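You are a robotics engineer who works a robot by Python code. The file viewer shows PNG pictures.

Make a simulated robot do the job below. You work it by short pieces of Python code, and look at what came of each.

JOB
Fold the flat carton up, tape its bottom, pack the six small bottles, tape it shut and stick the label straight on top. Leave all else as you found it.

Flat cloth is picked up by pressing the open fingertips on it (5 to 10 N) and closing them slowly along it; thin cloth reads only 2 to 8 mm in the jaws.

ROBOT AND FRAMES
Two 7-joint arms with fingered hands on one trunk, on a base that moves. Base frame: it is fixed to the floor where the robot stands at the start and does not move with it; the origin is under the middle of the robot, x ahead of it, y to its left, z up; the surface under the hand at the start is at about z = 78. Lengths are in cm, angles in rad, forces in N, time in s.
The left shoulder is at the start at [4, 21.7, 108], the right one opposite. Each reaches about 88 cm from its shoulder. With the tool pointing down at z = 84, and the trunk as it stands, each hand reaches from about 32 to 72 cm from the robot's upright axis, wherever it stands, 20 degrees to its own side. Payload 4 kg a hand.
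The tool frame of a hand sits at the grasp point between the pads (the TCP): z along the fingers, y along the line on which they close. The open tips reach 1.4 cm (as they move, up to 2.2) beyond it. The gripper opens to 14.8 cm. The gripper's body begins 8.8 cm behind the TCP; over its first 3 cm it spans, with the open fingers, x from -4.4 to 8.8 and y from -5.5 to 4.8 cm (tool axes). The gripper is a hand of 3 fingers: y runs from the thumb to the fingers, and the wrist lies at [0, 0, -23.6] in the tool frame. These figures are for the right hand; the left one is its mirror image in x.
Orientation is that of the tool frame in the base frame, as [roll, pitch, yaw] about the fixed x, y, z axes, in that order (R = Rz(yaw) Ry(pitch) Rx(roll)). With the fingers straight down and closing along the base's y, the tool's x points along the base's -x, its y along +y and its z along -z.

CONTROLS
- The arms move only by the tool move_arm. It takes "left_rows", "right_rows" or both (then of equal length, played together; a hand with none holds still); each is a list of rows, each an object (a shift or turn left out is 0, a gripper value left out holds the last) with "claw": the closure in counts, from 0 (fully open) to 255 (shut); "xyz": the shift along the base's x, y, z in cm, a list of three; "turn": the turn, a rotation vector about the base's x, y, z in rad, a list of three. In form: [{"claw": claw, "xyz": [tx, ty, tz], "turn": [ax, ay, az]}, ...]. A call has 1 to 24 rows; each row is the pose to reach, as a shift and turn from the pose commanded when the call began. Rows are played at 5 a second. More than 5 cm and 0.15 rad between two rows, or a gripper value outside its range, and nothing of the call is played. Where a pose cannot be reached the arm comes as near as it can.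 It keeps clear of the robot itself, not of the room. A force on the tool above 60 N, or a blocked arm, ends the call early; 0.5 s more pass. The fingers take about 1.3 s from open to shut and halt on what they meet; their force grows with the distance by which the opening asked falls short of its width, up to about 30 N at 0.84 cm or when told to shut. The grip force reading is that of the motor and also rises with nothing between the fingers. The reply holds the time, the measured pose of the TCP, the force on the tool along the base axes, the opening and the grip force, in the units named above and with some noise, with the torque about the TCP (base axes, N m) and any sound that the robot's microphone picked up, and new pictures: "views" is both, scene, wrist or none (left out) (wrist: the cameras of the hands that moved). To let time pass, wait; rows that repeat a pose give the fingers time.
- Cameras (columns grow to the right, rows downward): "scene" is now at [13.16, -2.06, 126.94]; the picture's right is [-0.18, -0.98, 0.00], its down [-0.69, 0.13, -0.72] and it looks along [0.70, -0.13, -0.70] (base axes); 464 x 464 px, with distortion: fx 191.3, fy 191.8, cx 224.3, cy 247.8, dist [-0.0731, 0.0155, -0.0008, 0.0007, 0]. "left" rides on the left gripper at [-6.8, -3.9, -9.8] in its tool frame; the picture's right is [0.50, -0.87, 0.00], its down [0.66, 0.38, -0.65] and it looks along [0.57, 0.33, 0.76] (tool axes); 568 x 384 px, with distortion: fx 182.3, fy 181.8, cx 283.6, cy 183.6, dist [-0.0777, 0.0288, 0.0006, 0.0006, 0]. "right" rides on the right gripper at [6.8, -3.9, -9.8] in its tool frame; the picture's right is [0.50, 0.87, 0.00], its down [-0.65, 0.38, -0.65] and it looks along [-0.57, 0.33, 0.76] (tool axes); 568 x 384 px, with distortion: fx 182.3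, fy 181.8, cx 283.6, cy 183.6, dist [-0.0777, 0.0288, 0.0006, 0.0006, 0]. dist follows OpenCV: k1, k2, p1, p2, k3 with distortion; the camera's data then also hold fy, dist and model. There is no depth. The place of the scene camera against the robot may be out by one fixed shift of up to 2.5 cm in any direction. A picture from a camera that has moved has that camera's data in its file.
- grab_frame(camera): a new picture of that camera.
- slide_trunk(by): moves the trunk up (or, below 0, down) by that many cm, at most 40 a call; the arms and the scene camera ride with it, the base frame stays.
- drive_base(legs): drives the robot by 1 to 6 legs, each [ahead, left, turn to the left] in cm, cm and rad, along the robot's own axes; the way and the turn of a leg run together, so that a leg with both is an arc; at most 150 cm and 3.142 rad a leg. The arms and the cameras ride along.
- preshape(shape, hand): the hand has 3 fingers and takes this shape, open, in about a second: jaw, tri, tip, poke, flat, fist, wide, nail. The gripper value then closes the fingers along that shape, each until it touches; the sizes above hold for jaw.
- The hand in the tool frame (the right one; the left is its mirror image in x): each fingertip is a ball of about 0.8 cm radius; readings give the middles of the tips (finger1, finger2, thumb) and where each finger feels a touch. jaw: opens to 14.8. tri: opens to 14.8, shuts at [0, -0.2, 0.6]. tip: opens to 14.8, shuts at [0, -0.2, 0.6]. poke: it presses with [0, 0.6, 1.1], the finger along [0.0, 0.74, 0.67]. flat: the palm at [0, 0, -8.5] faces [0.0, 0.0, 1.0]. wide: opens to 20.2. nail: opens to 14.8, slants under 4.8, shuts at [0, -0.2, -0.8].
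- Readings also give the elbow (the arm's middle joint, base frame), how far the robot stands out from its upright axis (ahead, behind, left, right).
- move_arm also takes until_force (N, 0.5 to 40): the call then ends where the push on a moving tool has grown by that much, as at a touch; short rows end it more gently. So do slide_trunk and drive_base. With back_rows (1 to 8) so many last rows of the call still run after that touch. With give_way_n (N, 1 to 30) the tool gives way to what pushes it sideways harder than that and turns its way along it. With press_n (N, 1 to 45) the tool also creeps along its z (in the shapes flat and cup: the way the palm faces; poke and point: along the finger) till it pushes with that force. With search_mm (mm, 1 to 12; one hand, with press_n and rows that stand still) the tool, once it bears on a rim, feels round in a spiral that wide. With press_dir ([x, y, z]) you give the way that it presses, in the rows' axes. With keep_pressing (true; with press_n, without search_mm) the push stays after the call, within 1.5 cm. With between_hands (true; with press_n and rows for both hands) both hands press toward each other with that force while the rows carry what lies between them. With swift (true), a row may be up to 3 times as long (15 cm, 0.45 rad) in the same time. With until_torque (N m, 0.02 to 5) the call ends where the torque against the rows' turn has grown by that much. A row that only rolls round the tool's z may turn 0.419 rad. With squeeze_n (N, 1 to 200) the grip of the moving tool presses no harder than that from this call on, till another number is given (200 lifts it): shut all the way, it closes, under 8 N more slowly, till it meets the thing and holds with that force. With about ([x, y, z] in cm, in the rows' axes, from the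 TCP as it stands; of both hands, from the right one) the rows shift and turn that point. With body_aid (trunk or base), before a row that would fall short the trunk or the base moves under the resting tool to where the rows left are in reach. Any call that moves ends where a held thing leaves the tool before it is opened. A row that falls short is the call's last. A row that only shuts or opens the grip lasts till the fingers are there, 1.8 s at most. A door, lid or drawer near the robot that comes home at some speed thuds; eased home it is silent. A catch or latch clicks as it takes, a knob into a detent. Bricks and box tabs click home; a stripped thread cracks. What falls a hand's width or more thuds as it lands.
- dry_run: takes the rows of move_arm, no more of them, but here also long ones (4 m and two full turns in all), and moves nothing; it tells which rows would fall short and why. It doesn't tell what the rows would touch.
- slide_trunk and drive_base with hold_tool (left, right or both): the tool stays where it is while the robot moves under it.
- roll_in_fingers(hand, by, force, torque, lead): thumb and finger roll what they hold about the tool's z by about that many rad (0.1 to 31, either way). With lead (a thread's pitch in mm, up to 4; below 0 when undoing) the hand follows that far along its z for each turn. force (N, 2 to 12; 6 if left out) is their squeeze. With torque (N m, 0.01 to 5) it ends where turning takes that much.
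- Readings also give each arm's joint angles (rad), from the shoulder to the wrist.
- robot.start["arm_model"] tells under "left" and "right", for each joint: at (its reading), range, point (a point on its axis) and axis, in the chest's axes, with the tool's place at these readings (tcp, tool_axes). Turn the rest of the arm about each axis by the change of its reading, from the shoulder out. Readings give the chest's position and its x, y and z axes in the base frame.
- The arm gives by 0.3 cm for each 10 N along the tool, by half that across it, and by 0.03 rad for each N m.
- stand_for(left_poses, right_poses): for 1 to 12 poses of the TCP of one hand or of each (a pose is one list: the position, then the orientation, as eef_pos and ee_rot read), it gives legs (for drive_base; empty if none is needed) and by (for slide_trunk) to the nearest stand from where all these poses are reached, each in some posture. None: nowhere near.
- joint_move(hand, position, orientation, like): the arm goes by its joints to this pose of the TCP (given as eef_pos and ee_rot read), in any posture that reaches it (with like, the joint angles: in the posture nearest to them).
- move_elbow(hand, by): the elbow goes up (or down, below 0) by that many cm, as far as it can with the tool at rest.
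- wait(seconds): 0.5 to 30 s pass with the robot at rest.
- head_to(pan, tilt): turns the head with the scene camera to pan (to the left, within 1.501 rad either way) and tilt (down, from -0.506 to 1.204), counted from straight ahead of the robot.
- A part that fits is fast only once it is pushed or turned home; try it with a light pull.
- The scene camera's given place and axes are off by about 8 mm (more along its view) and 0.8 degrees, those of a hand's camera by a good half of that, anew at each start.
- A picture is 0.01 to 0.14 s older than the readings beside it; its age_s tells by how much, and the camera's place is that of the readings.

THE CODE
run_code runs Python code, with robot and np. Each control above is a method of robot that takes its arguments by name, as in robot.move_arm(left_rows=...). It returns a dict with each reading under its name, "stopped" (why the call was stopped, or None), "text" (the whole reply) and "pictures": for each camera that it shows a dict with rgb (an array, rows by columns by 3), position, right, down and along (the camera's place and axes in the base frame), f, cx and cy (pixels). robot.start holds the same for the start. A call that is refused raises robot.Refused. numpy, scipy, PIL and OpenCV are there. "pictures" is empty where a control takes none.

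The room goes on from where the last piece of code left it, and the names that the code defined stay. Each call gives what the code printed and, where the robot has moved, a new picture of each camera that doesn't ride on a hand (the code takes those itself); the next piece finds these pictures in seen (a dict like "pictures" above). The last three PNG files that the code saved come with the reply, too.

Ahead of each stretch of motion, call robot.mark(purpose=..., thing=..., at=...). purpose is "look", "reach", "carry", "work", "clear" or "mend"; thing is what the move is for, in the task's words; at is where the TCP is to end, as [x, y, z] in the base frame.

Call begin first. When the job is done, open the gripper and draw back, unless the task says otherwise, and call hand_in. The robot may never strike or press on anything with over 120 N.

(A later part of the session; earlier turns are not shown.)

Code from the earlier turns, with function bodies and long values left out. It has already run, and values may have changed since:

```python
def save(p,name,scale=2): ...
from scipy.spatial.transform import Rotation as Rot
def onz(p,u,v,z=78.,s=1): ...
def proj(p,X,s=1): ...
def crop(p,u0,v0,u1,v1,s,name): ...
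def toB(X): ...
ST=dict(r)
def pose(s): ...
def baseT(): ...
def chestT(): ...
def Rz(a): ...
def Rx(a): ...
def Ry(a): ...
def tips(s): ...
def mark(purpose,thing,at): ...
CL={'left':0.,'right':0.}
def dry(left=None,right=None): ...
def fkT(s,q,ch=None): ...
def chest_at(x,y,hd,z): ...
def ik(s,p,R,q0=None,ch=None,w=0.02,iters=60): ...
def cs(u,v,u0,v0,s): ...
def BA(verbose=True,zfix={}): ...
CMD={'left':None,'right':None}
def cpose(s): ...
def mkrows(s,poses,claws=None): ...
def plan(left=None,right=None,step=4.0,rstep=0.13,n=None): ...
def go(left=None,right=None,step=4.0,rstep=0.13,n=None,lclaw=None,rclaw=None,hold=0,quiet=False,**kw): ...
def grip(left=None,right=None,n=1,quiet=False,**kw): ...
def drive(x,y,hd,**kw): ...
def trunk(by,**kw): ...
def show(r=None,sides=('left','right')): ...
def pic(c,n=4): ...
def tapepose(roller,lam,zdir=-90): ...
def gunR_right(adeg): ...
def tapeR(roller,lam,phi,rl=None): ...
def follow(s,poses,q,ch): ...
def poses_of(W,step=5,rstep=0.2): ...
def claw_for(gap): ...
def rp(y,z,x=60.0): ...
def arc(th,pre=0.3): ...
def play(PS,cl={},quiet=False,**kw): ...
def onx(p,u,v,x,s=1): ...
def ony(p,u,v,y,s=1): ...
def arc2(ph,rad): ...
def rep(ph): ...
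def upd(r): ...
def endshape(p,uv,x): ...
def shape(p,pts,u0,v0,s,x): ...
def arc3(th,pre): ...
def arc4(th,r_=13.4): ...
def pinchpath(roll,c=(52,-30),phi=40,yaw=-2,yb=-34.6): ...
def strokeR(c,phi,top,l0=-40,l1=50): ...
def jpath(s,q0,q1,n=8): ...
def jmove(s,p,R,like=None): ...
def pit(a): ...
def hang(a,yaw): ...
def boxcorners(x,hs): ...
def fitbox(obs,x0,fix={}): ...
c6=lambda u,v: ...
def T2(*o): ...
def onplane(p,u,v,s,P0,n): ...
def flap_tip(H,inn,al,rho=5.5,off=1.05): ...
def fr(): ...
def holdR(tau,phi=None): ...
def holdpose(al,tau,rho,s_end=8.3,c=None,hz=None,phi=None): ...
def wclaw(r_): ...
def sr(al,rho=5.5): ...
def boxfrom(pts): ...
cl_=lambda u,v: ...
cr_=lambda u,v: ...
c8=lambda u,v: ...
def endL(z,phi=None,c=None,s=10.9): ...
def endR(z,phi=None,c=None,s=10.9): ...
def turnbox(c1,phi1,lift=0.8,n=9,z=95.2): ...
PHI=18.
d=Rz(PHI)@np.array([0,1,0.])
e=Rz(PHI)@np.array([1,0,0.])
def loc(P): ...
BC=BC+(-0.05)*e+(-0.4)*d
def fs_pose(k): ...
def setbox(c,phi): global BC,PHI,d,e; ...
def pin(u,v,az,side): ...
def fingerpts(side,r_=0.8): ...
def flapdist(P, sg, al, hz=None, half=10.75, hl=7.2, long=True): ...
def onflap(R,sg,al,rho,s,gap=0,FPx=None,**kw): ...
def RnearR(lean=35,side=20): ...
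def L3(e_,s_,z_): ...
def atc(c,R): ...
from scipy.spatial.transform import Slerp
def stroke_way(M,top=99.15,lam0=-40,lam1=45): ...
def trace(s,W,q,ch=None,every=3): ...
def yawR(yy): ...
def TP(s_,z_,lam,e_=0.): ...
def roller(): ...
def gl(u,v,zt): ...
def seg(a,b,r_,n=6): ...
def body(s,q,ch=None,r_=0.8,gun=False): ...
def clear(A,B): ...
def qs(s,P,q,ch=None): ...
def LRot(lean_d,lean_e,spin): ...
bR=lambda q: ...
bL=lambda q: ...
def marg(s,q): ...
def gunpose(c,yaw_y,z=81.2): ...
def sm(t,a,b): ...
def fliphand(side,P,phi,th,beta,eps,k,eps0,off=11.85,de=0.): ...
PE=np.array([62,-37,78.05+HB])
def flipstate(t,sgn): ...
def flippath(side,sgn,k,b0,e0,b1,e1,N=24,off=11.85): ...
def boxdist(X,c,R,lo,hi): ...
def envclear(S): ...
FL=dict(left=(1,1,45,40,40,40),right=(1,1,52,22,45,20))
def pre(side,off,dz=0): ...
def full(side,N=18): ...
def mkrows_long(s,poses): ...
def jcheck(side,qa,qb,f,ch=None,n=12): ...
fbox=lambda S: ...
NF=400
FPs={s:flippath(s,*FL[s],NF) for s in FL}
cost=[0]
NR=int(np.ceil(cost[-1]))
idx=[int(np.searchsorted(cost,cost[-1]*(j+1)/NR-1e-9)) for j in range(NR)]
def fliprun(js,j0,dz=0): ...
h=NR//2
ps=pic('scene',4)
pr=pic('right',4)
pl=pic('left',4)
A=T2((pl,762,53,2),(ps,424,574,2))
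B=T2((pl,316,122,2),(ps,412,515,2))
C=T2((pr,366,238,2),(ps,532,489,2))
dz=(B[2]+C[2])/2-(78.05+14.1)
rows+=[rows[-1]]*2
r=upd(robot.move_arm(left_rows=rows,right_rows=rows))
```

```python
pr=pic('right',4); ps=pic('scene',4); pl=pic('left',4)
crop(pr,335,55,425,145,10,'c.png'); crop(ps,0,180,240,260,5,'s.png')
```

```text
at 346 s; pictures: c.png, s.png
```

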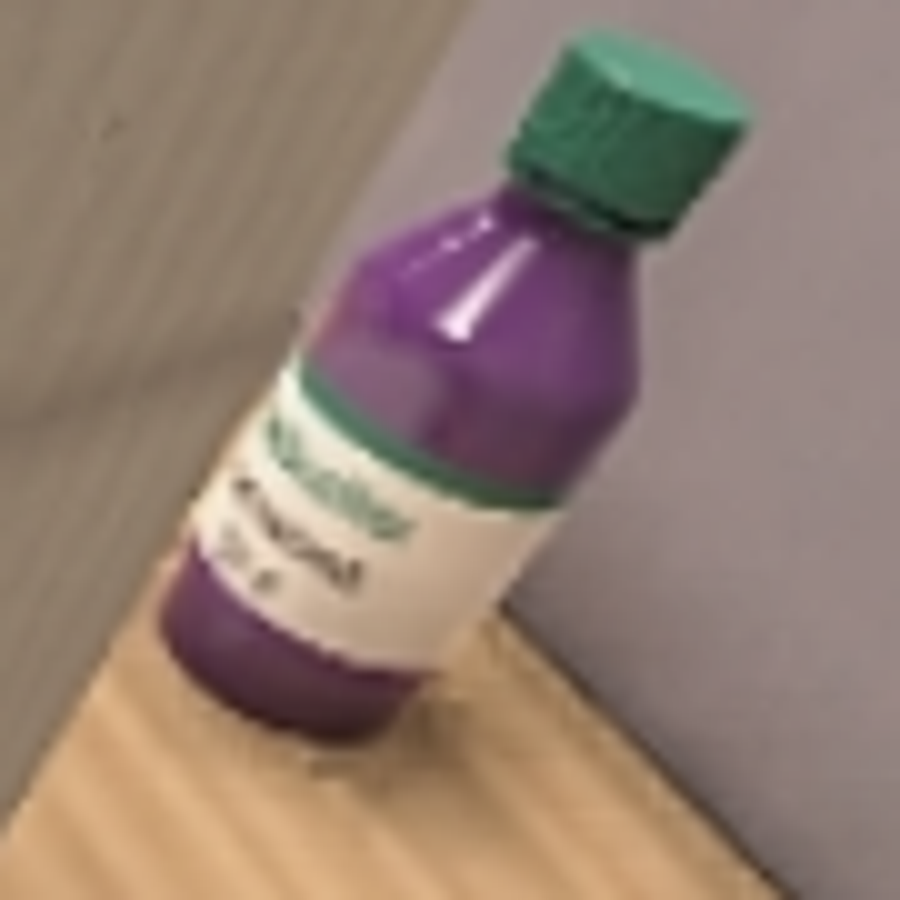

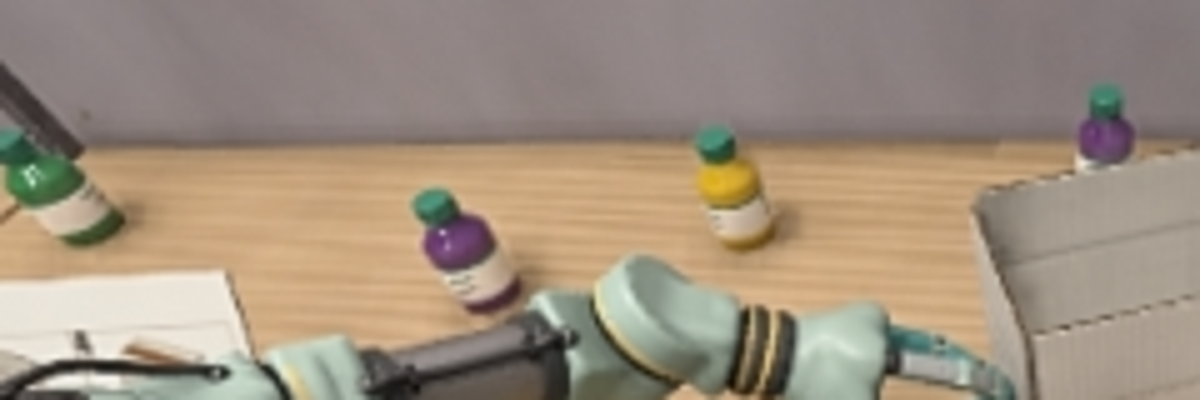

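```python
cap=T2((pr,*cs(660,78,335,55,10)),(ps,*cs(1106,94,0,180,5)))
nrm=cap-pr['position']; nrm[2]=0; nrm/=np.linalg.norm(nrm); tn=np.array([-nrm[1],nrm[0],0])
for nm,uv in (('cap top L',(570,42)),('cap top R',(750,120)),('cap bot L',(505,152)),('cap bot R',(675,228)),('neck L',(505,182)),('neck R',(635,242)),('sh L',(362,255)),('sh R',(640,398)),('bot L',(160,612)),('bot R',(392,722))):
    P=onplane(pr,*cs(*uv,335,55,10),cap,nrm); print(nm,round((P-cap)@tn,2),round(P[2],2))
for nm,uv in (('B1',(1106,94)),('B2',(715,136)),('B3',(434,199)),('B4',(10,140))): print(nm,onz(ps,*cs(*uv,0,180,5)[:2],cap[2],1))
for nm,uv in (('B2 base',(749,232)),('B3 base',(492,292)),('B4 base',(97,226))): print(nm,onz(ps,*cs(*uv,0,180,5)[:2],78.3,1))
```

```text
[ 91.6  -33.39  90.37] [0. 0.]
cap top L 1.51 90.29
cap top R -1.54 90.38
cap bot L 1.47 88.59
cap bot R -1.56 88.69
neck L 1.21 88.21
neck R -1.15 88.27
sh L 2.68 86.26
sh R -2.76 86.28
bot L 2.58 78.67
bot R -2.63 79.07
B1 [ 91.6  -33.39  90.37]
B2 [85.03  1.9  90.37]
B3 [76.42 24.45 90.37]
B4 [85.37 73.12 90.37]
B2 base [85.47  2.33 78.3 ]
B3 base [76.96 25.45 78.3 ]
B4 base [86.42 75.07 78.3 ]
at 346 s; pictures: none, as the robot has not moved
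```

```python
mark('carry','carton (turned upright)',pose('right')[0]+[-6,0,0])
rows=[{'xyz':[float(x) for x in toB(np.array(v,float))]} for v in ((0,0,0.6),(-1.5,0,0.9),(-3,0,0.9),(-4.5,0,0.9),(-6,0,0.7),(-6,0,0.2),(-6,0,0.1),(-6,0,0.1))]
r=upd(robot.move_arm(left_rows=rows,right_rows=rows)); CMD['left']=CMD['right']=None; show(r,['left','right']); print(fr())
setbox((56,-37),18.)
```

```text
left p [ 52.35 -25.23  87.19] z [ 0.19 -0.85 -0.49] y [ 0.6  -0.3   0.74] F [-1.95  6.98  2.1 ] M [-0.01  0.01  0.03] gap 0.0 grip 30.1
    q [ 1.15  0.86 -1.73  1.62 -0.72  0.52  2.01] elbow [ 29.38  11.7  112.1 ]
right p [ 59.24 -48.93  87.23] z [ 0.42  0.88 -0.25] y [ 0.83 -0.48 -0.28] F [ 1.99 -7.29  1.3 ] M [0.   0.   0.05] gap 0.02 grip 30.3
    q [ 1.06  0.8  -1.74  1.37  0.16  0.61  2.49] elbow [ 29.62 -81.6  109.23]
(array([-1.82,  4.83,  2.49]), array([ 1.6 , -7.56,  3.04]))
at 348 s; pictures: scene
```

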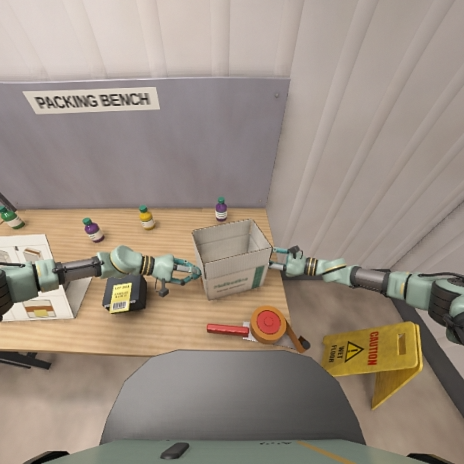

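```python
def botR(side,faz,gam,k=0):
    az=np.radians((30 if side=='left' else 150)+120*k); lead=np.array([np.cos(az),np.sin(az),0])
    A=np.stack([lead,np.cross([0,0,1],lead),[0,0,1]],1)
    f=np.array([1.,0,0]); z=np.array([0,0,-1.]); B=np.stack([f,np.cross(z,f),z],1)
    return Rz(faz)@Ry(-gam)@B@A.T
def botP(side,xy,zc,faz,gam,k=0):   # zc: height of the middle between the fingertips
    R=botR(side,faz,gam,k); return np.array([xy[0],xy[1],zc])-R@np.array([0,0,.6]),R
B1=(91.6,-33.4); B2=(85.2,2.1); ZG=89.35
def slot(a,b): return (BC+a*3.25*e+b*6.4*d)[:2]
def chain(side,W,q,ch,step=5,rs=0.2,verbose=True):
    mm=9; err=0
    for i in range(len(W)-1):
        for p,R in poses_of(W[i:i+2],step,rs)[1:]:
            q,ep,er,pts=ik(side,p,R,q,ch,iters=30); mm=min(mm,marg(side,q)); err=max(err,ep)
        if verbose: print('  ',W[i+1][0].round(0),q.round(2),'elb',pts[3].round(0),'err %.1f'%err,mm)
    return q
ch=chest_at(4.5,-21,65,123.3)
W=[botP('right',(62,-38),114,-8,15),botP('right',(85,-33),100,-7,15),botP('right',B1,ZG,-7,15),botP('right',(86,-33),104,-10,15),botP('right',(72,-35),113,-40,15),botP('right',slot(-1,-1),113,-117,15),botP('right',slot(-1,-1),90,-117,15),botP('right',slot(-1,-1),104,-117,15),
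   botP('right',(70,-18),104,-40,15),botP('right',B2,96,25,15),botP('right',B2,ZG,25,15),botP('right',(78,-5),106,35,15),botP('right',(62,-22),113,100,15),botP('right',slot(-1,1),113,153,15),botP('right',slot(-1,1),90,153,15)]
q0=ik('right',*W[0],np.array([1.2,1.5,-1.2,1.6,1.8,-1.6,0.]),ch)[0]; print(q0)
q=chain('right',W,q0,ch)
```

```text
[ 1.21  2.43 -1.02  2.22  2.33 -1.87  0.7 ]
   [ 85. -33. 101.] [ 1.44  1.83 -1.5   1.4   1.9  -1.61  0.28] elb [ 56. -48. 124.] err 0.0 0.24
   [ 91. -33.  90.] [ 1.39  1.57 -1.89  0.87  2.07 -1.14 -0.17] elb [ 60. -40. 122.] err 0.0 0.24
   [ 86. -33. 105.] [ 1.59  1.79 -1.45  1.33  1.93 -1.86  0.38] elb [ 56. -47. 124.] err 0.0 0.24
   [ 72. -35. 114.] [ 1.25  2.03 -1.    1.86  2.38 -2.32  1.48] elb [ 51. -53. 129.] err 0.0 0.24
   [ 55. -44. 114.] [ 0.94  2.54 -1.12  2.16  2.59 -1.95  2.45] elb [ 37. -57. 141.] err 0.0 0.03
   [ 55. -44.  91.] [ 1.41  2.29 -1.93  2.19  1.86 -1.67  2.57] elb [ 43. -59. 126.] err 0.0 0.03
   [ 55. -44. 105.] [ 1.12  2.43 -1.39  2.24  2.31 -1.86  2.54] elb [ 40. -59. 135.] err 0.0 0.03
   [ 70. -18. 105.] [ 1.08  1.63 -0.98  1.95  2.23 -2.26  1.9 ] elb [ 59. -41. 125.] err 0.0 0.03
   [85.  2. 97.] [ 1.13  1.02 -0.84  0.95  1.62 -1.8   0.03] elb [ 61. -21. 116.] err 0.0 0.03
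   [85.  2. 90.] [ 1.02  0.98 -0.84  0.88  1.54 -1.61 -0.07] elb [ 61. -21. 114.] err 0.0 0.03
   [ 78.  -5. 107.] [ 1.11  1.36 -0.8   1.53  2.   -2.06  0.26] elb [ 62. -33. 121.] err 0.0 0.03
   [ 62. -22. 114.] [ 1.17  2.05 -0.93  2.03  2.58 -1.83 -1.01] elb [ 51. -53. 131.] err 0.0 0.03
   [ 51. -32. 114.] [ 1.01  2.44 -1.02  2.24  2.81 -1.77 -2.18] elb [ 40. -57. 139.] err 0.0 0.03
   [ 51. -32.  91.] [ 1.45  2.22 -1.94  2.27  1.99 -1.37 -2.21] elb [ 45. -58. 125.] err 0.0 0.03
at 348 s; pictures: none, as the robot has not moved
```

```python
P_,R_,pts,_=fkT('right',np.array([1,1,0,0.035,0,0,0])); print(np.linalg.norm(pts[5]-pts[1]),pts[1],chestT()[0])
for st in ((3.3,-16.5,50),(3.3,-19,55)):
    ch=chest_at(*st,123.3); print(st)
    W[0]=botP('right',(64,-32),114,-8,15)
    q0=ik('right',*W[0],np.array([1.2,1.5,-1.2,1.6,1.8,-1.6,0.]),ch)[0]
    q=chain('right',W,q0,ch)
```

```text
64.40655735761746 [  5.88 -57.7  123.27] [  2.33 -36.11 123.18]
(3.3, -16.5, 50)
   [ 85. -33. 101.] [ 1.34  1.47 -1.3   1.2   1.87 -1.68  0.2 ] elb [ 54. -45. 123.] err 0.0 0.53
   [ 91. -33.  90.] [ 1.2   1.1  -1.31  0.4   1.87 -1.36 -0.37] elb [ 58. -34. 117.] err 0.0 0.37
   [ 86. -33. 105.] [ 1.47  1.42 -1.3   1.12  1.89 -1.85  0.26] elb [ 55. -44. 123.] err 0.0 0.37
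   [ 72. -35. 114.] [ 1.62  1.62 -1.19  1.72  2.5  -2.7   1.67] elb [ 51. -50. 125.] err 0.0 0.16
   [ 55. -44. 114.] [ 0.88  2.18 -0.86  2.05  2.67 -2.2   2.64] elb [ 38. -58. 137.] err 0.0 0.16
   [ 55. -44.  91.] [ 1.31  1.96 -1.79  2.08  1.91 -1.67  2.52] elb [ 42. -58. 126.] err 0.0 0.16
   [ 55. -44. 105.] [ 1.15  2.07 -1.23  2.13  2.4  -2.1   2.66] elb [ 39. -59. 130.] err 0.0 0.16
   [ 70. -18. 105.] [ 1.11  1.25 -0.86  1.8   2.33 -2.63  2.01] elb [ 57. -39. 119.] err 0.0 0.16
   [85.  2. 97.] [ 1.23  0.53 -0.32  0.58  1.04 -1.87 -0.3 ] elb [ 56. -15. 116.] err 0.0 0.16
   [85.  2. 90.] [ 1.2   0.5  -0.37  0.42  0.97 -1.61 -0.44] elb [ 55. -14. 114.] err 0.0 0.16
   [ 78.  -5. 107.] [ 1.08  0.83 -0.37  1.34  1.91 -2.59  0.32] elb [ 58. -26. 114.] err 0.0 0.16
   [ 62. -22. 114.] [ 0.18  1.43  0.42  1.9   2.81 -2.56 -0.48] elb [ 52. -48. 120.] err 0.0 0.05
   [ 51. -32. 114.] [-0.8   1.29  1.26  2.22  2.81 -2.44 -1.4 ] elb [ 47. -54. 118.] err 8.2 0.05
   [ 51. -32.  91.] [-0.76  0.99  0.82  2.16  2.28 -2.25 -1.85] elb [ 39. -56. 109.] err 8.2 0.05
(3.3, -19, 55)
   [ 85. -33. 101.] [ 1.39  1.57 -1.4   1.26  1.88 -1.65  0.24] elb [ 55. -47. 123.] err 0.0 0.49
   [ 91. -33.  90.] [ 1.2   1.26 -1.49  0.59  1.98 -1.29 -0.26] elb [ 58. -37. 119.] err 0.0 0.49
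   [ 86. -33. 105.] [ 1.56  1.53 -1.42  1.18  1.91 -1.84  0.31] elb [ 56. -45. 124.] err 0.0 0.49
   [ 72. -35. 114.] [ 1.55  1.71 -1.12  1.77  2.53 -2.71  1.72] elb [ 52. -51. 125.] err 0.0 0.15
   [ 55. -44. 114.] [ 1.09  2.19 -0.95  2.09  2.8  -2.41  2.86] elb [ 39. -59. 134.] err 0.0 0.07
   [ 55. -44.  91.] [ 1.77  2.11 -2.02  2.12  2.   -2.04  2.69] elb [ 41. -60. 119.] err 0.0 0.07
   [ 55. -44. 105.] [ 1.41  2.13 -1.36  2.17  2.52 -2.33  2.86] elb [ 40. -60. 127.] err 0.0 0.07
   [ 70. -18. 105.] [ 1.46  1.38 -1.32  1.83  2.23 -2.34  1.88] elb [ 58. -41. 123.] err 0.0 0.07
   [85.  2. 97.] [ 1.32  0.74 -0.99  0.65  1.56 -1.7  -0.17] elb [ 58. -18. 118.] err 0.0 0.07
   [85.  2. 90.] [ 1.24  0.69 -0.99  0.52  1.5  -1.51 -0.3 ] elb [ 57. -17. 115.] err 0.0 0.07
   [ 78.  -5. 107.] [ 1.3   1.11 -0.94  1.37  1.95 -2.1   0.18] elb [ 60. -31. 120.] err 0.0 0.07
   [ 62. -22. 114.] [ 1.18  1.74 -0.82  1.94  2.6  -2.05 -0.86] elb [ 51. -52. 127.] err 0.0 0.07
   [ 51. -32. 114.] [ 0.92  2.18 -0.83  2.16  2.82 -1.86 -2.07] elb [ 41. -58. 136.] err 0.0 0.04
   [ 51. -32.  91.] [ 1.23  1.95 -1.75  2.2   2.02 -1.27 -2.26] elb [ 46. -57. 127.] err 0.0 0.04
at 348 s; pictures: none, as the robot has not moved
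```

```python
Wf=[botP('right',(64,-32),114,-8,15),botP('right',(85,-33),100,-7,15),botP('right',B1,ZG,-7,15),botP('right',(86,-33),104,-10,15),botP('right',(72,-37),113,-20,15),botP('right',slot(1,-1),113,-27,15),botP('right',slot(1,-1),90,-27,15),botP('right',slot(1,-1),104,-27,15),
   botP('right',(72,-18),104,0,15),botP('right',B2,96,25,15),botP('right',B2,ZG,25,15),botP('right',(78,-5),106,35,15),botP('right',(66,-20),113,55,15),botP('right',slot(1,1),113,63,15),botP('right',slot(1,1),90,63,15)]
for st,z in (((3.5,-19,58),130),):
    ch=chest_at(*st,z); print(st)
    q0=ik('right',*Wf[0],np.array([1.2,1.5,-1.2,1.6,1.8,-1.6,0.]),ch)[0]; print(q0)
    q=chain('right',Wf,q0,ch)
for st in ((2,-30,0),(2,-36,0)):
    ch=chest_at(*st,130); print(st)
    for tgt,fz in (((-1,-1),-117),((-1,1),153)):
        Wn=[botP('right',(45,-50),119,0,15),botP('right',(48,-46),116,fz/2,15),botP('right',slot(*tgt),113,fz,15),botP('right',slot(*tgt),90,fz,15)]
        q0=ik('right',*Wn[0],np.array([1.5,.7,-1.6,2,1.8,-1.6,0.]),ch)[0]; print(q0); chain('right',Wn,q0,ch)
```

```text
(3.5, -19, 58)
[ 1.19  2.05 -1.11  2.22  2.11 -1.83  0.89]
   [ 85. -33. 101.] [ 1.31  1.63 -1.58  1.27  1.85 -1.34  0.16] elb [ 55. -46. 130.] err 0.0 0.42
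   [ 91. -33.  90.] [ 1.05  1.21 -1.68  0.41  2.28 -1.08 -0.47] elb [ 59. -33. 122.] err 0.0 0.37
   [ 86. -33. 105.] [ 1.59  1.62 -1.69  1.23  1.86 -1.55  0.24] elb [ 56. -46. 130.] err 0.0 0.37
   [ 72. -37. 114.] [ 1.58  1.95 -1.37  1.88  2.09 -2.09  0.91] elb [ 48. -55. 131.] err 0.0 0.37
   [ 61. -42. 114.] [ 1.53  2.25 -1.33  2.24  2.18 -2.1   1.11] elb [ 38. -61. 132.] err 0.0 0.28
   [ 61. -42.  91.] [ 2.09  2.38 -2.25  2.11  1.39 -1.76  0.87] elb [ 36. -59. 116.] err 0.0 0.19
   [ 61. -42. 105.] [ 1.77  2.28 -1.72  2.25  1.86 -1.98  1.05] elb [ 38. -61. 125.] err 0.0 0.19
   [ 72. -18. 105.] [ 1.86  1.58 -1.95  1.89  1.81 -1.71  0.84] elb [ 56. -44. 130.] err 0.0 0.19
   [85.  2. 97.] [ 1.47  0.84 -1.88  0.68  2.06 -1.22 -0.28] elb [ 59. -18. 127.] err 0.0 0.19
   [85.  2. 90.] [ 1.29  0.72 -1.82  0.42  2.11 -1.13 -0.46] elb [ 57. -15. 122.] err 0.0 0.19
   [ 78.  -5. 107.] [ 1.88  1.24 -2.03  1.45  1.95 -1.42 -0.02] elb [ 60. -33. 133.] err 0.0 0.19
   [ 66. -20. 114.] [ 2.17  1.78 -1.83  2.05  2.22 -2.06 -0.03] elb [ 53. -49. 127.] err 0.0 0.19
   [ 57. -30. 114.] [ 2.09  2.13 -1.54  2.32  2.54 -2.35 -0.05] elb [ 44. -57. 122.] err 0.0 0.19
   [ 57. -30.  91.] [ 2.4   2.51 -2.29  2.19  1.64 -1.91 -0.67] elb [ 35. -55. 108.] err 0.0 0.02
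(2, -30, 0)
[ 2.03  0.83 -1.71  2.21  2.25 -1.81  0.88]
   [ 48. -46. 117.] [ 2.13  0.47 -2.02  1.96  2.32 -1.71  1.85] elb [ 35. -66. 147.] err 0.0 0.32
   [ 55. -44. 114.] [ 2.07  0.2  -2.29  1.37  2.68 -1.7   2.37] elb [ 39. -57. 146.] err 0.0 0.18
   [ 55. -44.  91.] [ 1.62  0.14 -2.34  1.24  2.28 -1.35  2.34] elb [ 42. -55. 130.] err 0.0 0.18
[ 2.03  0.83 -1.71  2.21  2.25 -1.81  0.88]
   [ 48. -46. 117.] [ 1.64  0.8  -1.36  1.95  2.35 -1.86 -0.62] elb [ 33. -76. 133.] err 0.0 0.32
   [ 51. -32. 114.] [ 1.52  0.24 -1.27  1.38  2.58 -2.31 -1.69] elb [ 42. -58. 129.] err 0.0 0.28
   [ 51. -32.  91.] [ 1.01  0.17 -1.11  1.24  1.94 -2.15 -2.03] elb [ 37. -55. 112.] err 0.0 0.28
(2, -36, 0)
[ 2.03  0.65 -1.71  2.18  2.24 -1.76  1.01]
   [ 48. -46. 117.] [ 2.14  0.3  -2.02  1.88  2.36 -1.66  1.88] elb [ 37. -66. 148.] err 0.0 0.36
   [ 55. -44. 114.] [ 2.06  0.05 -2.3   1.26  2.77 -1.69  2.39] elb [ 39. -57. 146.] err 0.0 0.09
   [ 55. -44.  91.] [ 1.62 -0.02 -2.39  1.12  2.4  -1.35  2.34] elb [ 42. -55. 130.] err 0.0 0.09
[ 2.03  0.65 -1.71  2.18  2.24 -1.76  1.01]
   [ 48. -46. 117.] [ 1.62  0.65 -1.34  1.93  2.31 -1.87 -0.48] elb [ 37. -77. 133.] err 0.0 0.34
   [ 51. -32. 114.] [ 1.5   0.08 -1.23  1.25  2.54 -2.34 -1.64] elb [ 42. -58. 129.] err 0.0 0.32
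   [ 51. -32.  91.] [ 1.01  0.01 -1.08  1.1   1.86 -2.16 -2.02] elb [ 38. -55. 112.] err 0.0 0.32
at 348 s; pictures: none, as the robot has not moved
```

```python
pl0,Rl0=pose('left'); pr0,Rr0=pose('right')
for fz in (0,60,120,-60):
    WL=[(pl0+3.5*d,Rl0),(np.array([47,-17,100.]),Slerp([0,1],Rot.from_matrix([Rl0,botR('left',fz,0)]))(0.5).as_matrix()),botP('left',(40,-11),110,fz,0)]
    print(fz); chain('left',[pose('left')]+WL,np.array(ST['left_joint angles']),None)
WR=[(pr0-3.5*d,Rr0),(pr0-7*d+[0,0,20],Rr0)]
qa=chain('right',[pose('right')]+WR,np.array(ST['right_joint angles']),None)
tgt=botP('right',(66,-36),109,-8,15); qb=ik('right',*tgt,np.array([1.4,.4,-1.4,1.2,1.8,-1.6,0.5]))[0]; print(qb)
def fbox2(S): return min((boxdist(S[0],np.array([BC[0],BC[1],78.05]),Rz(PHI),np.array([-7.35,-10.85,0]),np.array([7.35,10.85,21.2]))-S[1]).min(),envclear(S))
print(jcheck('right',qa,qb,fbox2)); jpath('right',qa,qb,4)
```

```text
0
   [ 51. -22.  87.] [ 1.11  0.93 -1.69  1.6  -0.71  0.6   1.92] elb [ 27.  13. 112.] err 0.0 0.88
   [ 47. -17. 100.] [ 2.06  0.91 -2.36  2.   -1.26  0.77  2.69] elb [ 28.  13. 133.] err 0.0 0.21
   [ 40. -11. 111.] [ 2.56  0.72 -2.53  2.17 -1.4   1.28  2.71] elb [ 24.   8. 146.] err 0.0 0.04
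60
   [ 51. -22.  87.] [ 1.11  0.93 -1.69  1.6  -0.71  0.6   1.92] elb [ 27.  13. 112.] err 0.0 0.88
   [ 47. -17. 100.] [ 1.99  0.97 -2.33  1.86 -1.04  0.78  2.82] elb [ 27.  15. 130.] err 3.4 0.18
   [ 40. -11. 111.] [ 2.06  0.62 -2.33  1.33 -1.4   1.88  2.82] elb [ 34.   5. 136.] err 11.9 0.18
120
   [ 51. -22.  87.] [ 1.11  0.93 -1.69  1.6  -0.71  0.6   1.92] elb [ 27.  13. 112.] err 0.0 0.88
   [ 47. -17. 100.] [ 1.96  1.03 -2.21  2.27  1.45 -0.78  1.75] elb [ 26.  16. 130.] err 4.9 0.25
   [ 40. -11. 111.] [ 2.5   0.77 -2.43  2.17  2.44 -1.37  2.45] elb [ 24.  10. 144.] err 4.9 0.13
-60
   [ 51. -22.  87.] [ 1.11  0.93 -1.69  1.6  -0.71  0.6   1.92] elb [ 27.  13. 112.] err 0.0 0.88
   [ 47. -17. 100.] [ 1.83  0.94 -2.06  1.85 -1.28  1.1   1.97] elb [ 29.  14. 128.] err 0.0 0.51
   [ 40. -11. 111.] [ 2.35  0.87 -2.2   2.17 -1.63  1.57  1.68] elb [ 25.  12. 140.] err 0.0 0.34
   [ 60. -52.  87.] [ 1.08  0.8  -1.78  1.24  0.11  0.75  2.5 ] elb [ 30. -82. 110.] err 0.0 0.5
   [ 61. -56. 107.] [ 1.63  1.   -2.    1.56  0.    0.66  2.94] elb [ 28. -87. 123.] err 0.0 0.06
[ 1.7   0.05 -1.49  1.02  2.04 -1.95  0.69]
[9.0, 9.0, 9.0, 9.0, 9.0, 9.0, 9.0, 9.0, 9.0, 9.0, 9.0, 9.0, 8.8]
  tcp [ 61.4  -55.59 107.23] z [ 0.42  0.88 -0.25] wrist [ 51.59 -76.21 113.02] elb [ 27.93 -86.98 123.26]
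  tcp [ 75.96 -53.17 112.67] z [ 0.77  0.59 -0.23] wrist [ 57.72 -67.03 118.18] elb [ 34.27 -80.85 124.49]
  tcp [ 81.29 -50.21 113.04] z [ 0.86  0.27 -0.44] wrist [ 61.11 -56.62 123.38] elb [ 38.9  -73.4  125.82]
  tcp [ 76.78 -43.78 110.2 ] z [ 0.64  0.08 -0.76] wrist [ 61.73 -45.77 128.22] elb [ 41.58 -65.09 127.11]
  tcp [ 65.85 -35.98 109.58] z [ 0.26 -0.04 -0.97] wrist [ 59.81 -35.13 132.34] elb [ 42.18 -56.41 128.24]
at 348 s; pictures: none, as the robot has not moved
```

```python
CMD['left']=CMD['right']=None
RLw=botR('left',-80,0)
WL=[(pl0+3.5*d,Rl0),(np.array([47,-17,99.]),Slerp([0,1],Rot.from_matrix([Rl0,RLw]))(0.5).as_matrix()),botP('left',(41,-11),108,-80,0)]
WR=[(pr0-3.5*d,Rr0),(pr0-7*d+[0,0,15],Rr0)]
mark('clear','carton',WR[-1][0])
r=go(left=WL,right=WR,step=4,rstep=.14,lclaw=wclaw(3.4),rclaw=claw_for(5.2))
print(jcheck('right',np.array(ST['right_joint angles']),qb,fbox2))
mark('reach','bottle',botP('right',B1,ZG,-7,15)[0])
r=jmove('right',*tgt,like=qb)
r=trunk(5)
pr=pic('right',4); save(pr,'r.png',2); ps=pic('scene',4); save(ps,'s.png',2)
```

```text
left p [ 41.18 -11.41 108.69] z [-0.    0.01 -1.  ] y [-0.77 -0.64 -0.  ] F [-0.26  0.67  0.6 ] M [-0.02 -0.01 -0.01] gap 5.24 grip 0.1
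    q [ 2.25  0.87 -2.13  2.17 -1.71  1.6   1.36] elbow [ 26.91  12.11 137.77]
right p [ 61.55 -55.38 102.05] z [ 0.41  0.88 -0.24] y [ 0.84 -0.47 -0.28] F [-0.11  0.43  0.6 ] M [0.01 0.03 0.02] gap 5.1 grip 0.0
    q [ 1.5   0.98 -1.97  1.51  0.07  0.68  2.79] elbow [ 28.65 -86.05 120.34]
[6.7, 8.1, 9.0, 9.0, 9.0, 9.0, 9.0, 9.0, 9.0, 9.0, 9.0, 8.6, 8.6]
right p [ 65.76 -35.93 109.53] z [ 0.25 -0.03 -0.97] y [0.6  0.79 0.13] F [-0.88 -0.73  0.6 ] M [ 0.02 -0.02  0.  ] gap 5.16 grip 0.2
    q [ 1.72  0.07 -1.51  1.07  2.06 -1.94  0.72] elbow [ 42.02 -57.08 128.8 ]
chest [  2.49 -35.74 128.09] None
at 359 s; pictures: scene, r.png, s.png
```

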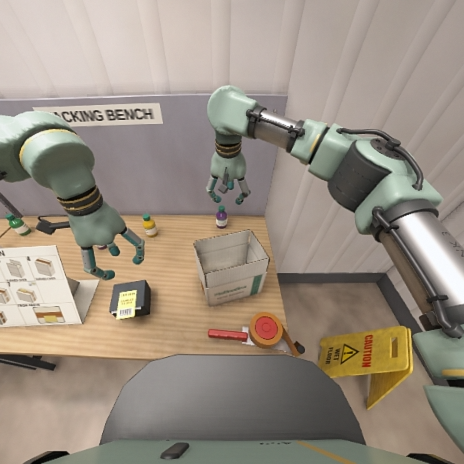

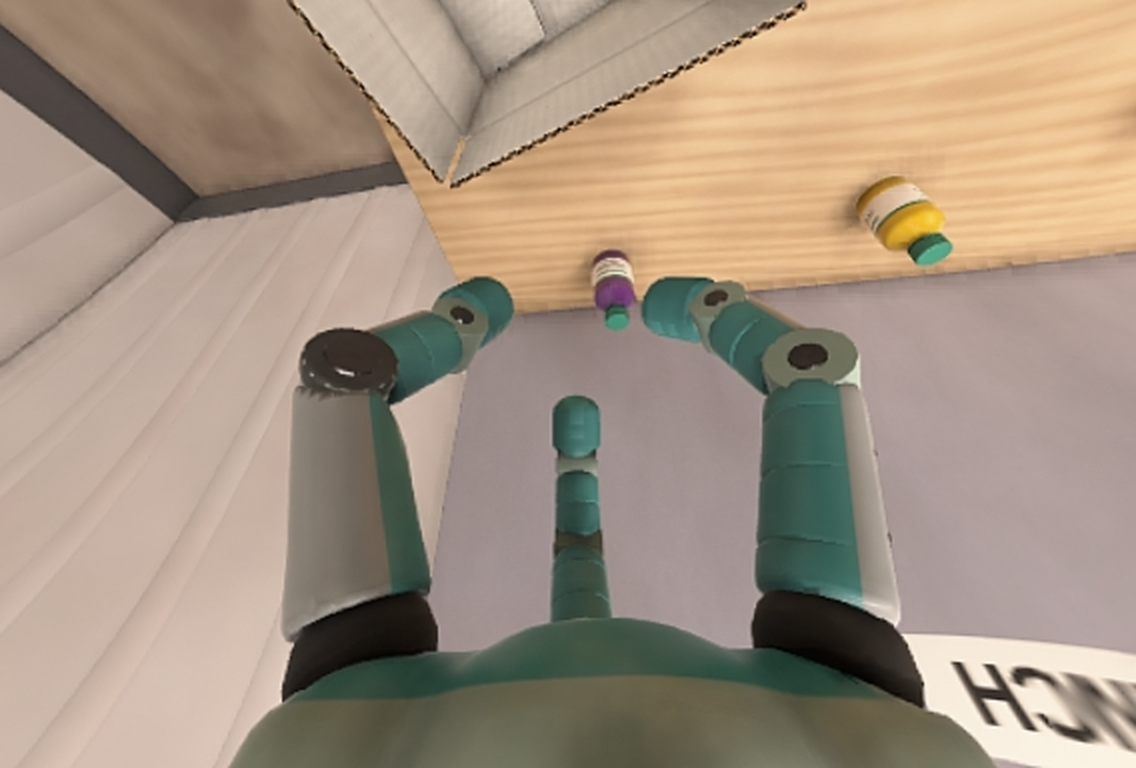

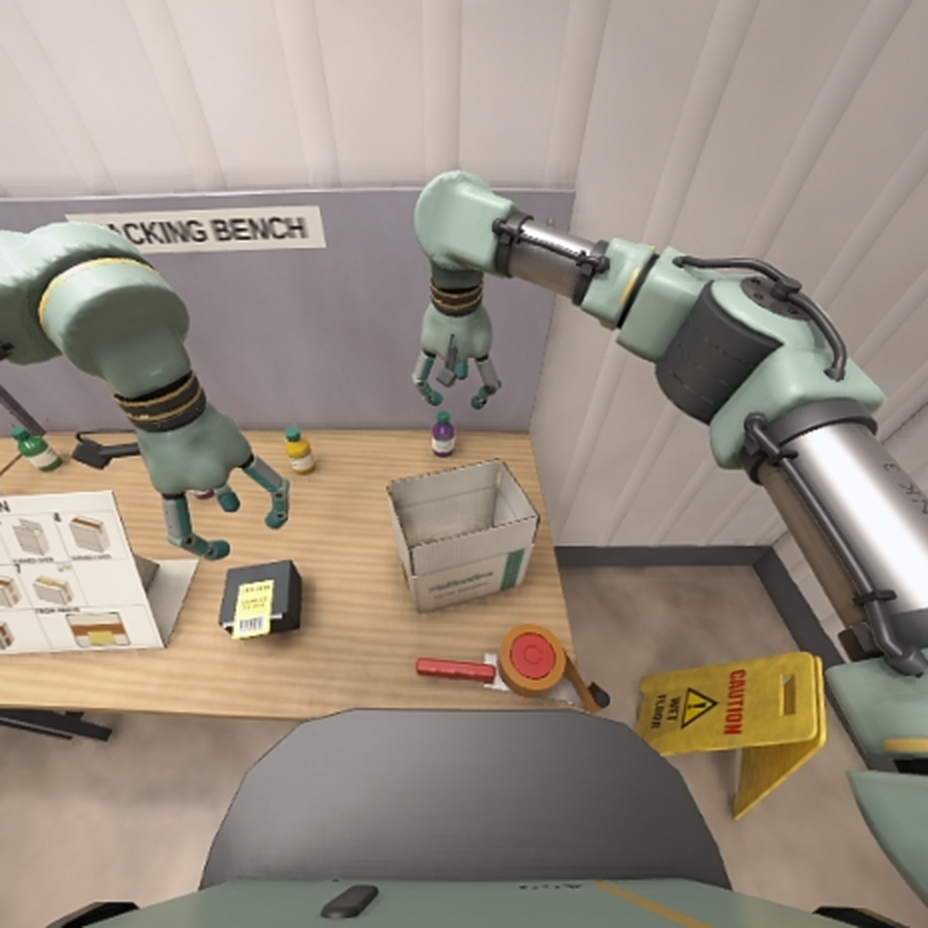

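```python
print('far flap top right',loc(T2((pr,452,186,2),(ps,497,459,2))),'left',loc(T2((pr,805,5,2),(ps,395,481,2))))
print('far-right hinge',loc(T2((pr,464,138,2),(ps,497,487,2))))
for nm,uv,z in (('near-left hinge',(413,574),92.0),('near-right hinge',(533,545),92.0),('near flap top L',(410,547),99.2),('near flap top R',(537,516),99.2),('bottom NL',(418,613),78.05),('bottom NR',(524,586),78.05)): print(nm,loc(onz(ps,*uv,z,2)))
print('inner flap',loc(onplane(pr,543,38,2,BC+6.9*e,e)),loc(onplane(pr,486,78,2,BC+6.9*e,e)))
b1=T2((pr,617,322,2),(ps,443,415,2)); b2=T2((pr,935,252,2),(ps,292,431,2))
print(onz(pr,617,322,90.35,2),onz(pr,935,252,90.35,2))
crop(pr,200,0,330,110,8,'c.png')
```

```text
[ 66.51 -43.72  99.26] [0.06 0.06]
[ 60.1  -25.44 100.41] [0.54 0.54]
far flap top right [ 7.92 -9.63 99.26] left [  7.48   9.73 100.41]
[ 66.73 -44.45  91.47] [0.12 0.12]
far-right hinge [  7.9  -10.4   91.47]
near-left hinge [-6.31 10.14 92.  ]
near-right hinge [ -7.03 -11.11  92.  ]
near flap top L [-5.86 10.   99.2 ]
near flap top R [ -6.2  -10.85  99.2 ]
bottom NL [-6.8  10.24 78.05]
bottom NR [ -7.66 -11.5   78.05]
inner flap [ 6.9  -3.08 81.87] [ 6.9  -8.86 82.85]
[ 91.66 -33.32  90.17] [0.08 0.08]
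[85.24  2.12 89.99] [0.17 0.17]
[ 91.47 -33.25  90.35] [84.69  1.5  90.35]
at 359 s; pictures: c.png
```

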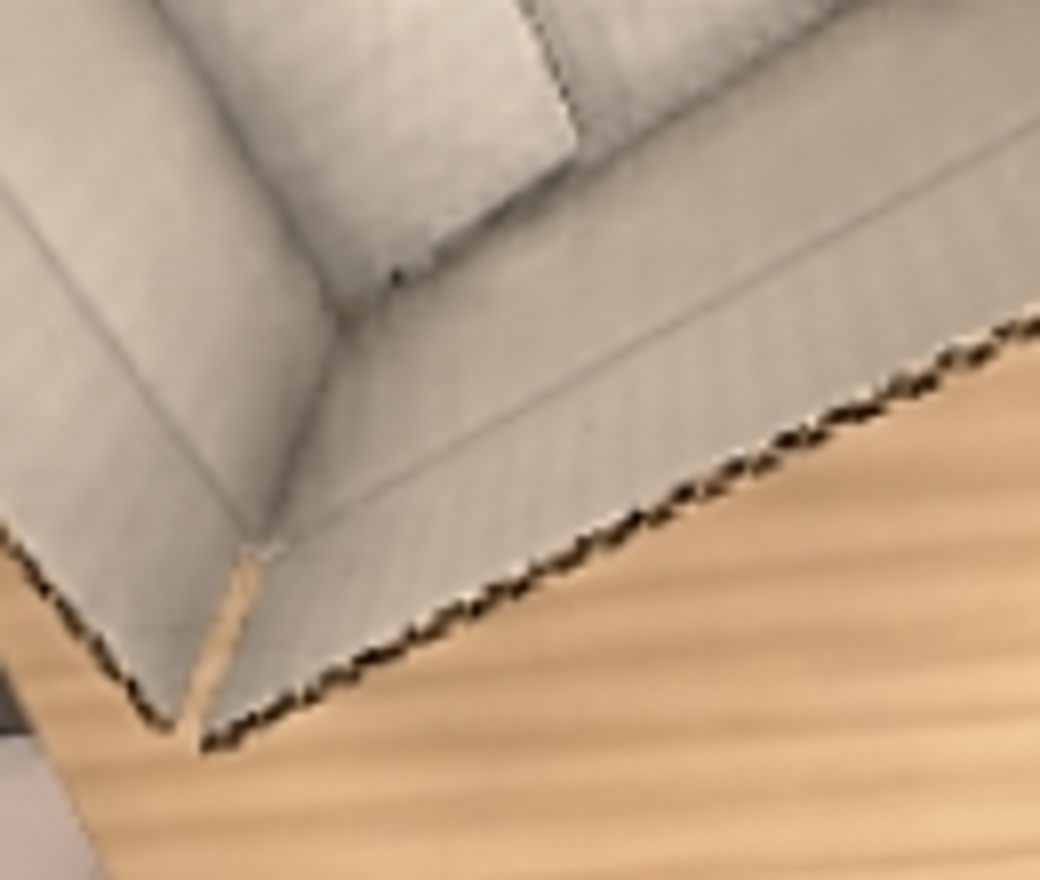

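```python
P=onz(pr,486,78,78.7,2); ee=loc(P)[0]; print(loc(P),loc(onplane(pr,543,38,2,BC+(ee-0.2)*e,e)))
setbox(BC+0.65*e-0.2*d,17.4); B1=(91.62,-33.32); B2=(85.15,2.05)
r=drive(3.2,-18.5,55,hold_tool='right')
show(r,['right'])
W=[botP('right',(84,-33.5),101,-8,15),botP('right',(90.6,-33.2),94,-9,15),botP('right',B1,ZG,-9,15)]
r=dry(right=W)
```

```text
[  7.61 -10.06  78.7 ] [ 7.41 -3.5  78.81]
base [  4.4  -28.97] 22.889663915476387 stopped in leg 1: the robot was blocked (the scanner: something stands in the base's way); the commanded pose is now the measured one
STOPPED: stopped in leg 1: the robot was blocked (the scanner: something stands in the base's way); the commanded pose is now the measured one
  > the trunk leant on something, up to 10 N
  > stops so far: 1
  > stopped in leg 1: the robot was blocked (the scanner: something stands in the base's way); the commanded pose is now the measured one
right p [ 65.86 -35.7  114.72] z [ 0.25 -0.03 -0.97] y [0.6  0.79 0.13] F [ 0.29  1.78 -0.1 ] M [-0.01 -0.02 -0.02] gap 5.16 grip 0.1
    q [ 1.81  0.87 -1.61  1.79  2.16 -2.02  1.07] elbow [ 50.28 -61.18 133.96]
right hand would fall short: row 7, 8, 9, 10 (row 7: the arm is stretched; short by 0.7 cm and 0.0 rad; no clear posture reaches the last pose from here; it does with the base 20.0 cm ahead and 0.0 to the left; with body_aid the robot looks for a place from which the rows are in reach)
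right fingertips at the last pose, as now bent (base frame): [[94.7, -9.8, 88.9], [99.8, -12.4, 90.2], [95.1, -15.7, 88.8]]
at 367 s; pictures: scene
```

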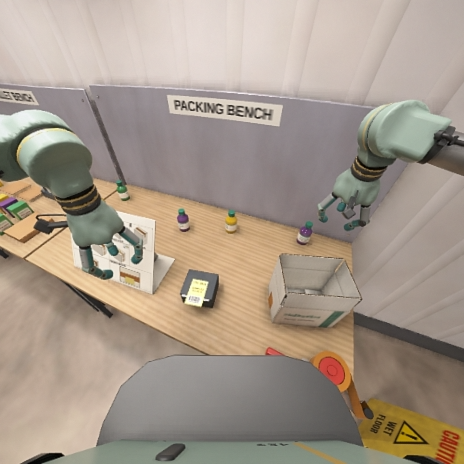

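```python
def drive2(pts,check=True,**kw):
    b=np.array(baseT()); legs=[]; mx=-99
    for x,y,hd in pts:
        dd=np.array([x-b[0],y-b[1],0]); t=np.radians(hd)-b[2]
        v=Rz(-np.degrees(b[2]+t/2))@dd
        if abs(t)>1e-3: v=v*(t/2)/np.sin(t/2)
        p=b[:2].copy()
        for i in range(40): p=p+(Rz(np.degrees(b[2]+t*(i+.5)/40))@v)[:2]/40; mx=max(mx,p[0]) if i>3 or len(legs) else mx
        legs.append([float(v[0]),float(v[1]),float(t)]); b=np.array([x,y,np.radians(hd)])
    print('max Tx on the way %.1f'%mx)
    if check and mx>3.1: raise Exception('too near the bench')
    r=upd(robot.drive_base(legs=legs,**kw)); b=baseT(); print('base',b[:2],np.degrees(b[2]),r['stopped'])
    CMD['left']=CMD['right']=None; return r
mark('mend','base (off the bench edge)',pose('right')[0])
r=drive2([(2.2,-24,23),(2.5,-19,60)],check=False,hold_tool='right')
show(r,['right'])
W=[botP('right',(84,-33.5),101,-8,17),botP('right',(90.3,-33.1),94,-9,17),botP('right',B1,ZG,-9,17)]
r=dry(right=W)
```

```text
max Tx on the way 4.1
base [  2.54 -18.99] 59.96003326044065 None
  > the trunk leant on something, up to 7 N
  > stops so far: 1
right p [ 65.92 -35.63 114.7 ] z [ 0.26 -0.03 -0.97] y [0.59 0.8  0.13] F [ 0.02  0.1  -0.3 ] M [ 0.01 -0.    0.  ] gap 5.16 grip 0.1
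    q [ 1.89  2.06 -1.37  2.08  2.44 -2.54  1.07] elbow [ 45.39 -55.28 123.97]
every row is in reach
right fingertips at the last pose, as now bent (base frame): [[94.6, -10.0, 88.8], [99.7, -12.7, 90.3], [94.9, -15.9, 88.8]]
at 374 s; pictures: scene
```

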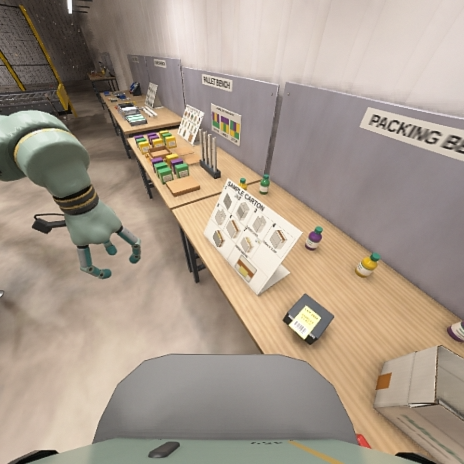

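```python
mark('reach','bottle',W[-1][0])
r=go(right=W[:2],step=4.2)
pr=pic('right',4); save(pr,'r.png',2)
print(proj(pr,np.array([[B1[0],B1[1],90.35]]),2))
```

```text
> stops so far: 1
right p [ 90.09 -33.15  94.49] z [ 0.28 -0.05 -0.96] y [0.61 0.78 0.14] F [-0.32 -0.54 -0.6 ] M [0.02 0.04 0.  ] gap 5.16 grip 0.1
    q [ 1.94  1.45 -2.54  0.88  2.12 -1.04 -0.16] elbow [ 58.12 -38.59 127.53]
[[575.48 305.42]]
at 376 s; pictures: scene, r.png
```

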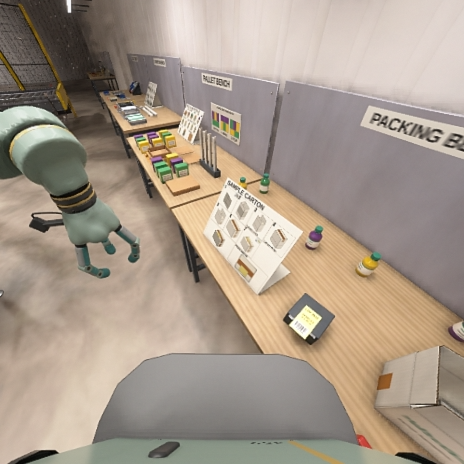

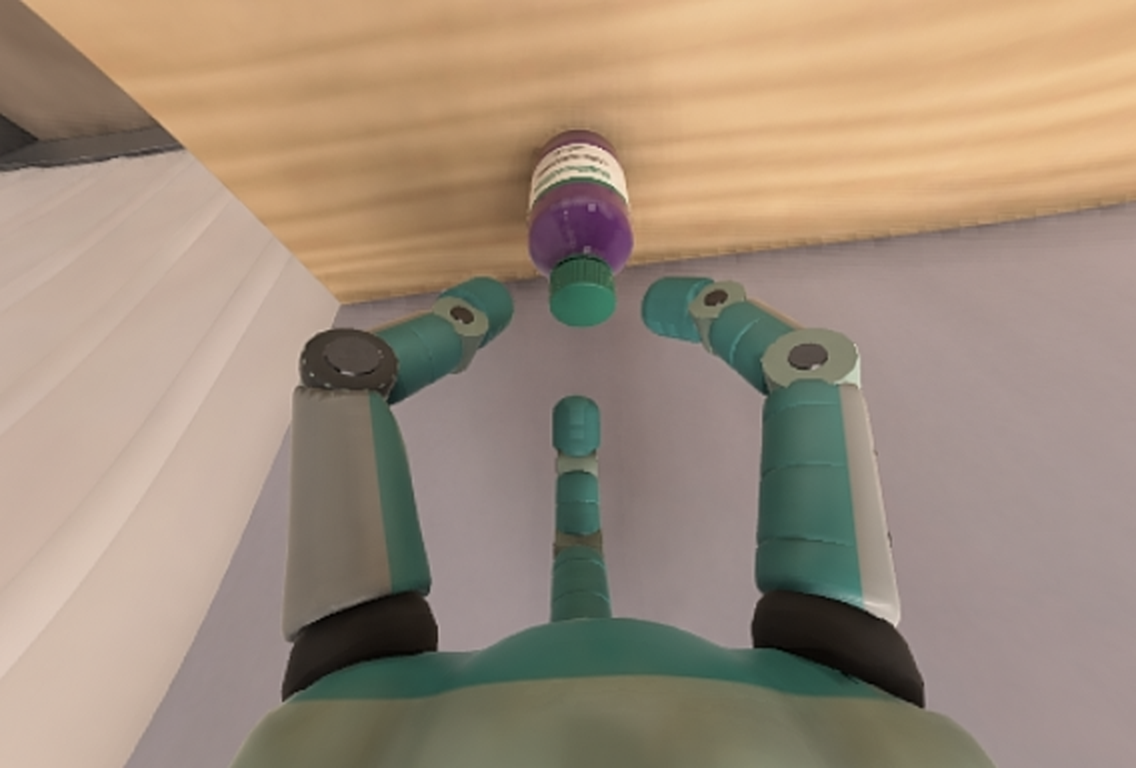

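```python
c=onz(pr,582.5,302,90.3,2); print(c)
g=botP('right',c[:2],ZG,-9,17)
r=go(right=[g],step=2.0,quiet=True)
r=grip(right=255,n=2,squeeze_n=20); print(ST['right_fingertips'],tips('right'))
pr=pic('right',4); save(pr,'r.png',2)
```

```text
[ 91.5  -32.98  90.3 ]
  > left_mean force: [0.1, -0.01, -0.12]
  > right_mean force: [-0.05, -0.04, 0.93]
  > right_touch: [-, [-2.76, 1.35, 1.15], [-0.01, -0.29, 0.52]]
  > stops so far: 1
right p [ 91.04 -32.69  90.13] z [ 0.29 -0.04 -0.95] y [0.61 0.78 0.15] F [ 0.62 -0.44  4.2 ] M [ 0.01 -0.17 -0.02] gap 1.92 grip 13.0
    q [ 1.51  1.33 -2.39  0.69  2.41 -0.9  -0.36] elbow [ 59.05 -34.95 124.93]
[[0.67, 0.26, 0.14], [-2.83, 1.65, 0.45], [-0.06, -0.71, 0.35]] [[ 90.75 -32.08  89.86]
 [ 94.27 -33.21  90.67]
 [ 90.76 -33.3   89.7 ]]
at 380 s; pictures: scene, r.png
```

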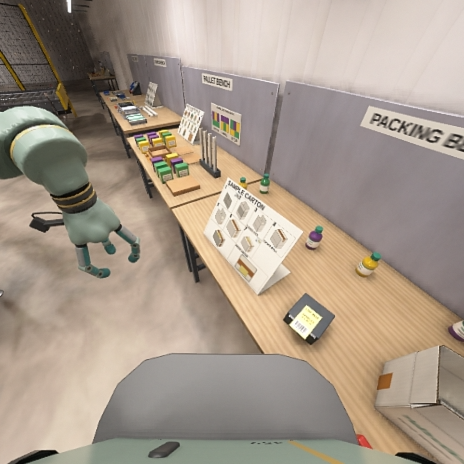

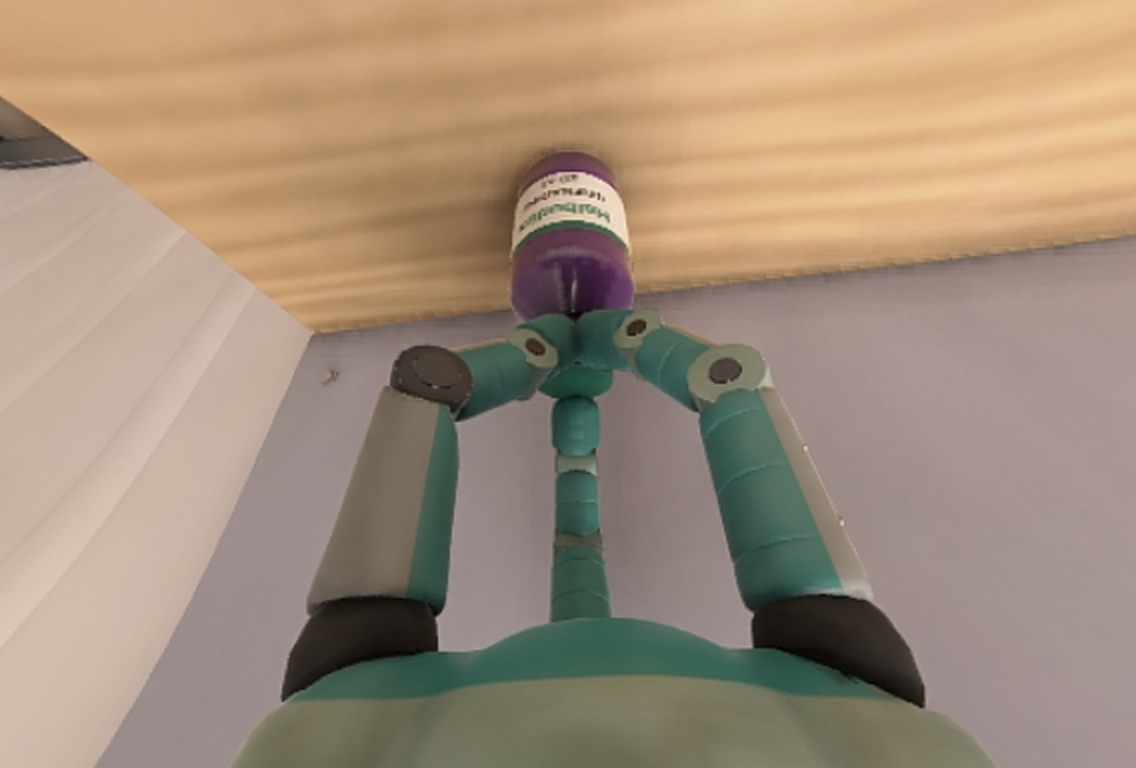

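```python
mark('mend','bottle',g[0]-[0,0,.8])
rows=[{'claw':float(c_)} for c_ in (225,210,195,180,168,160,160)]
r=upd(robot.move_arm(right_rows=rows)); CL['right']=160
pr=pic('right',4); save(pr,'r.png',2); print(pose('right')[0],g[0],tips('right'))
```

```text
[ 91.07 -32.69  90.19] [ 91.33 -32.95  89.92] [[ 90.06 -29.43  89.11]
 [ 94.74 -33.45  90.73]
 [ 89.06 -35.49  89.08]]
at 384 s; pictures: scene, r.png
```

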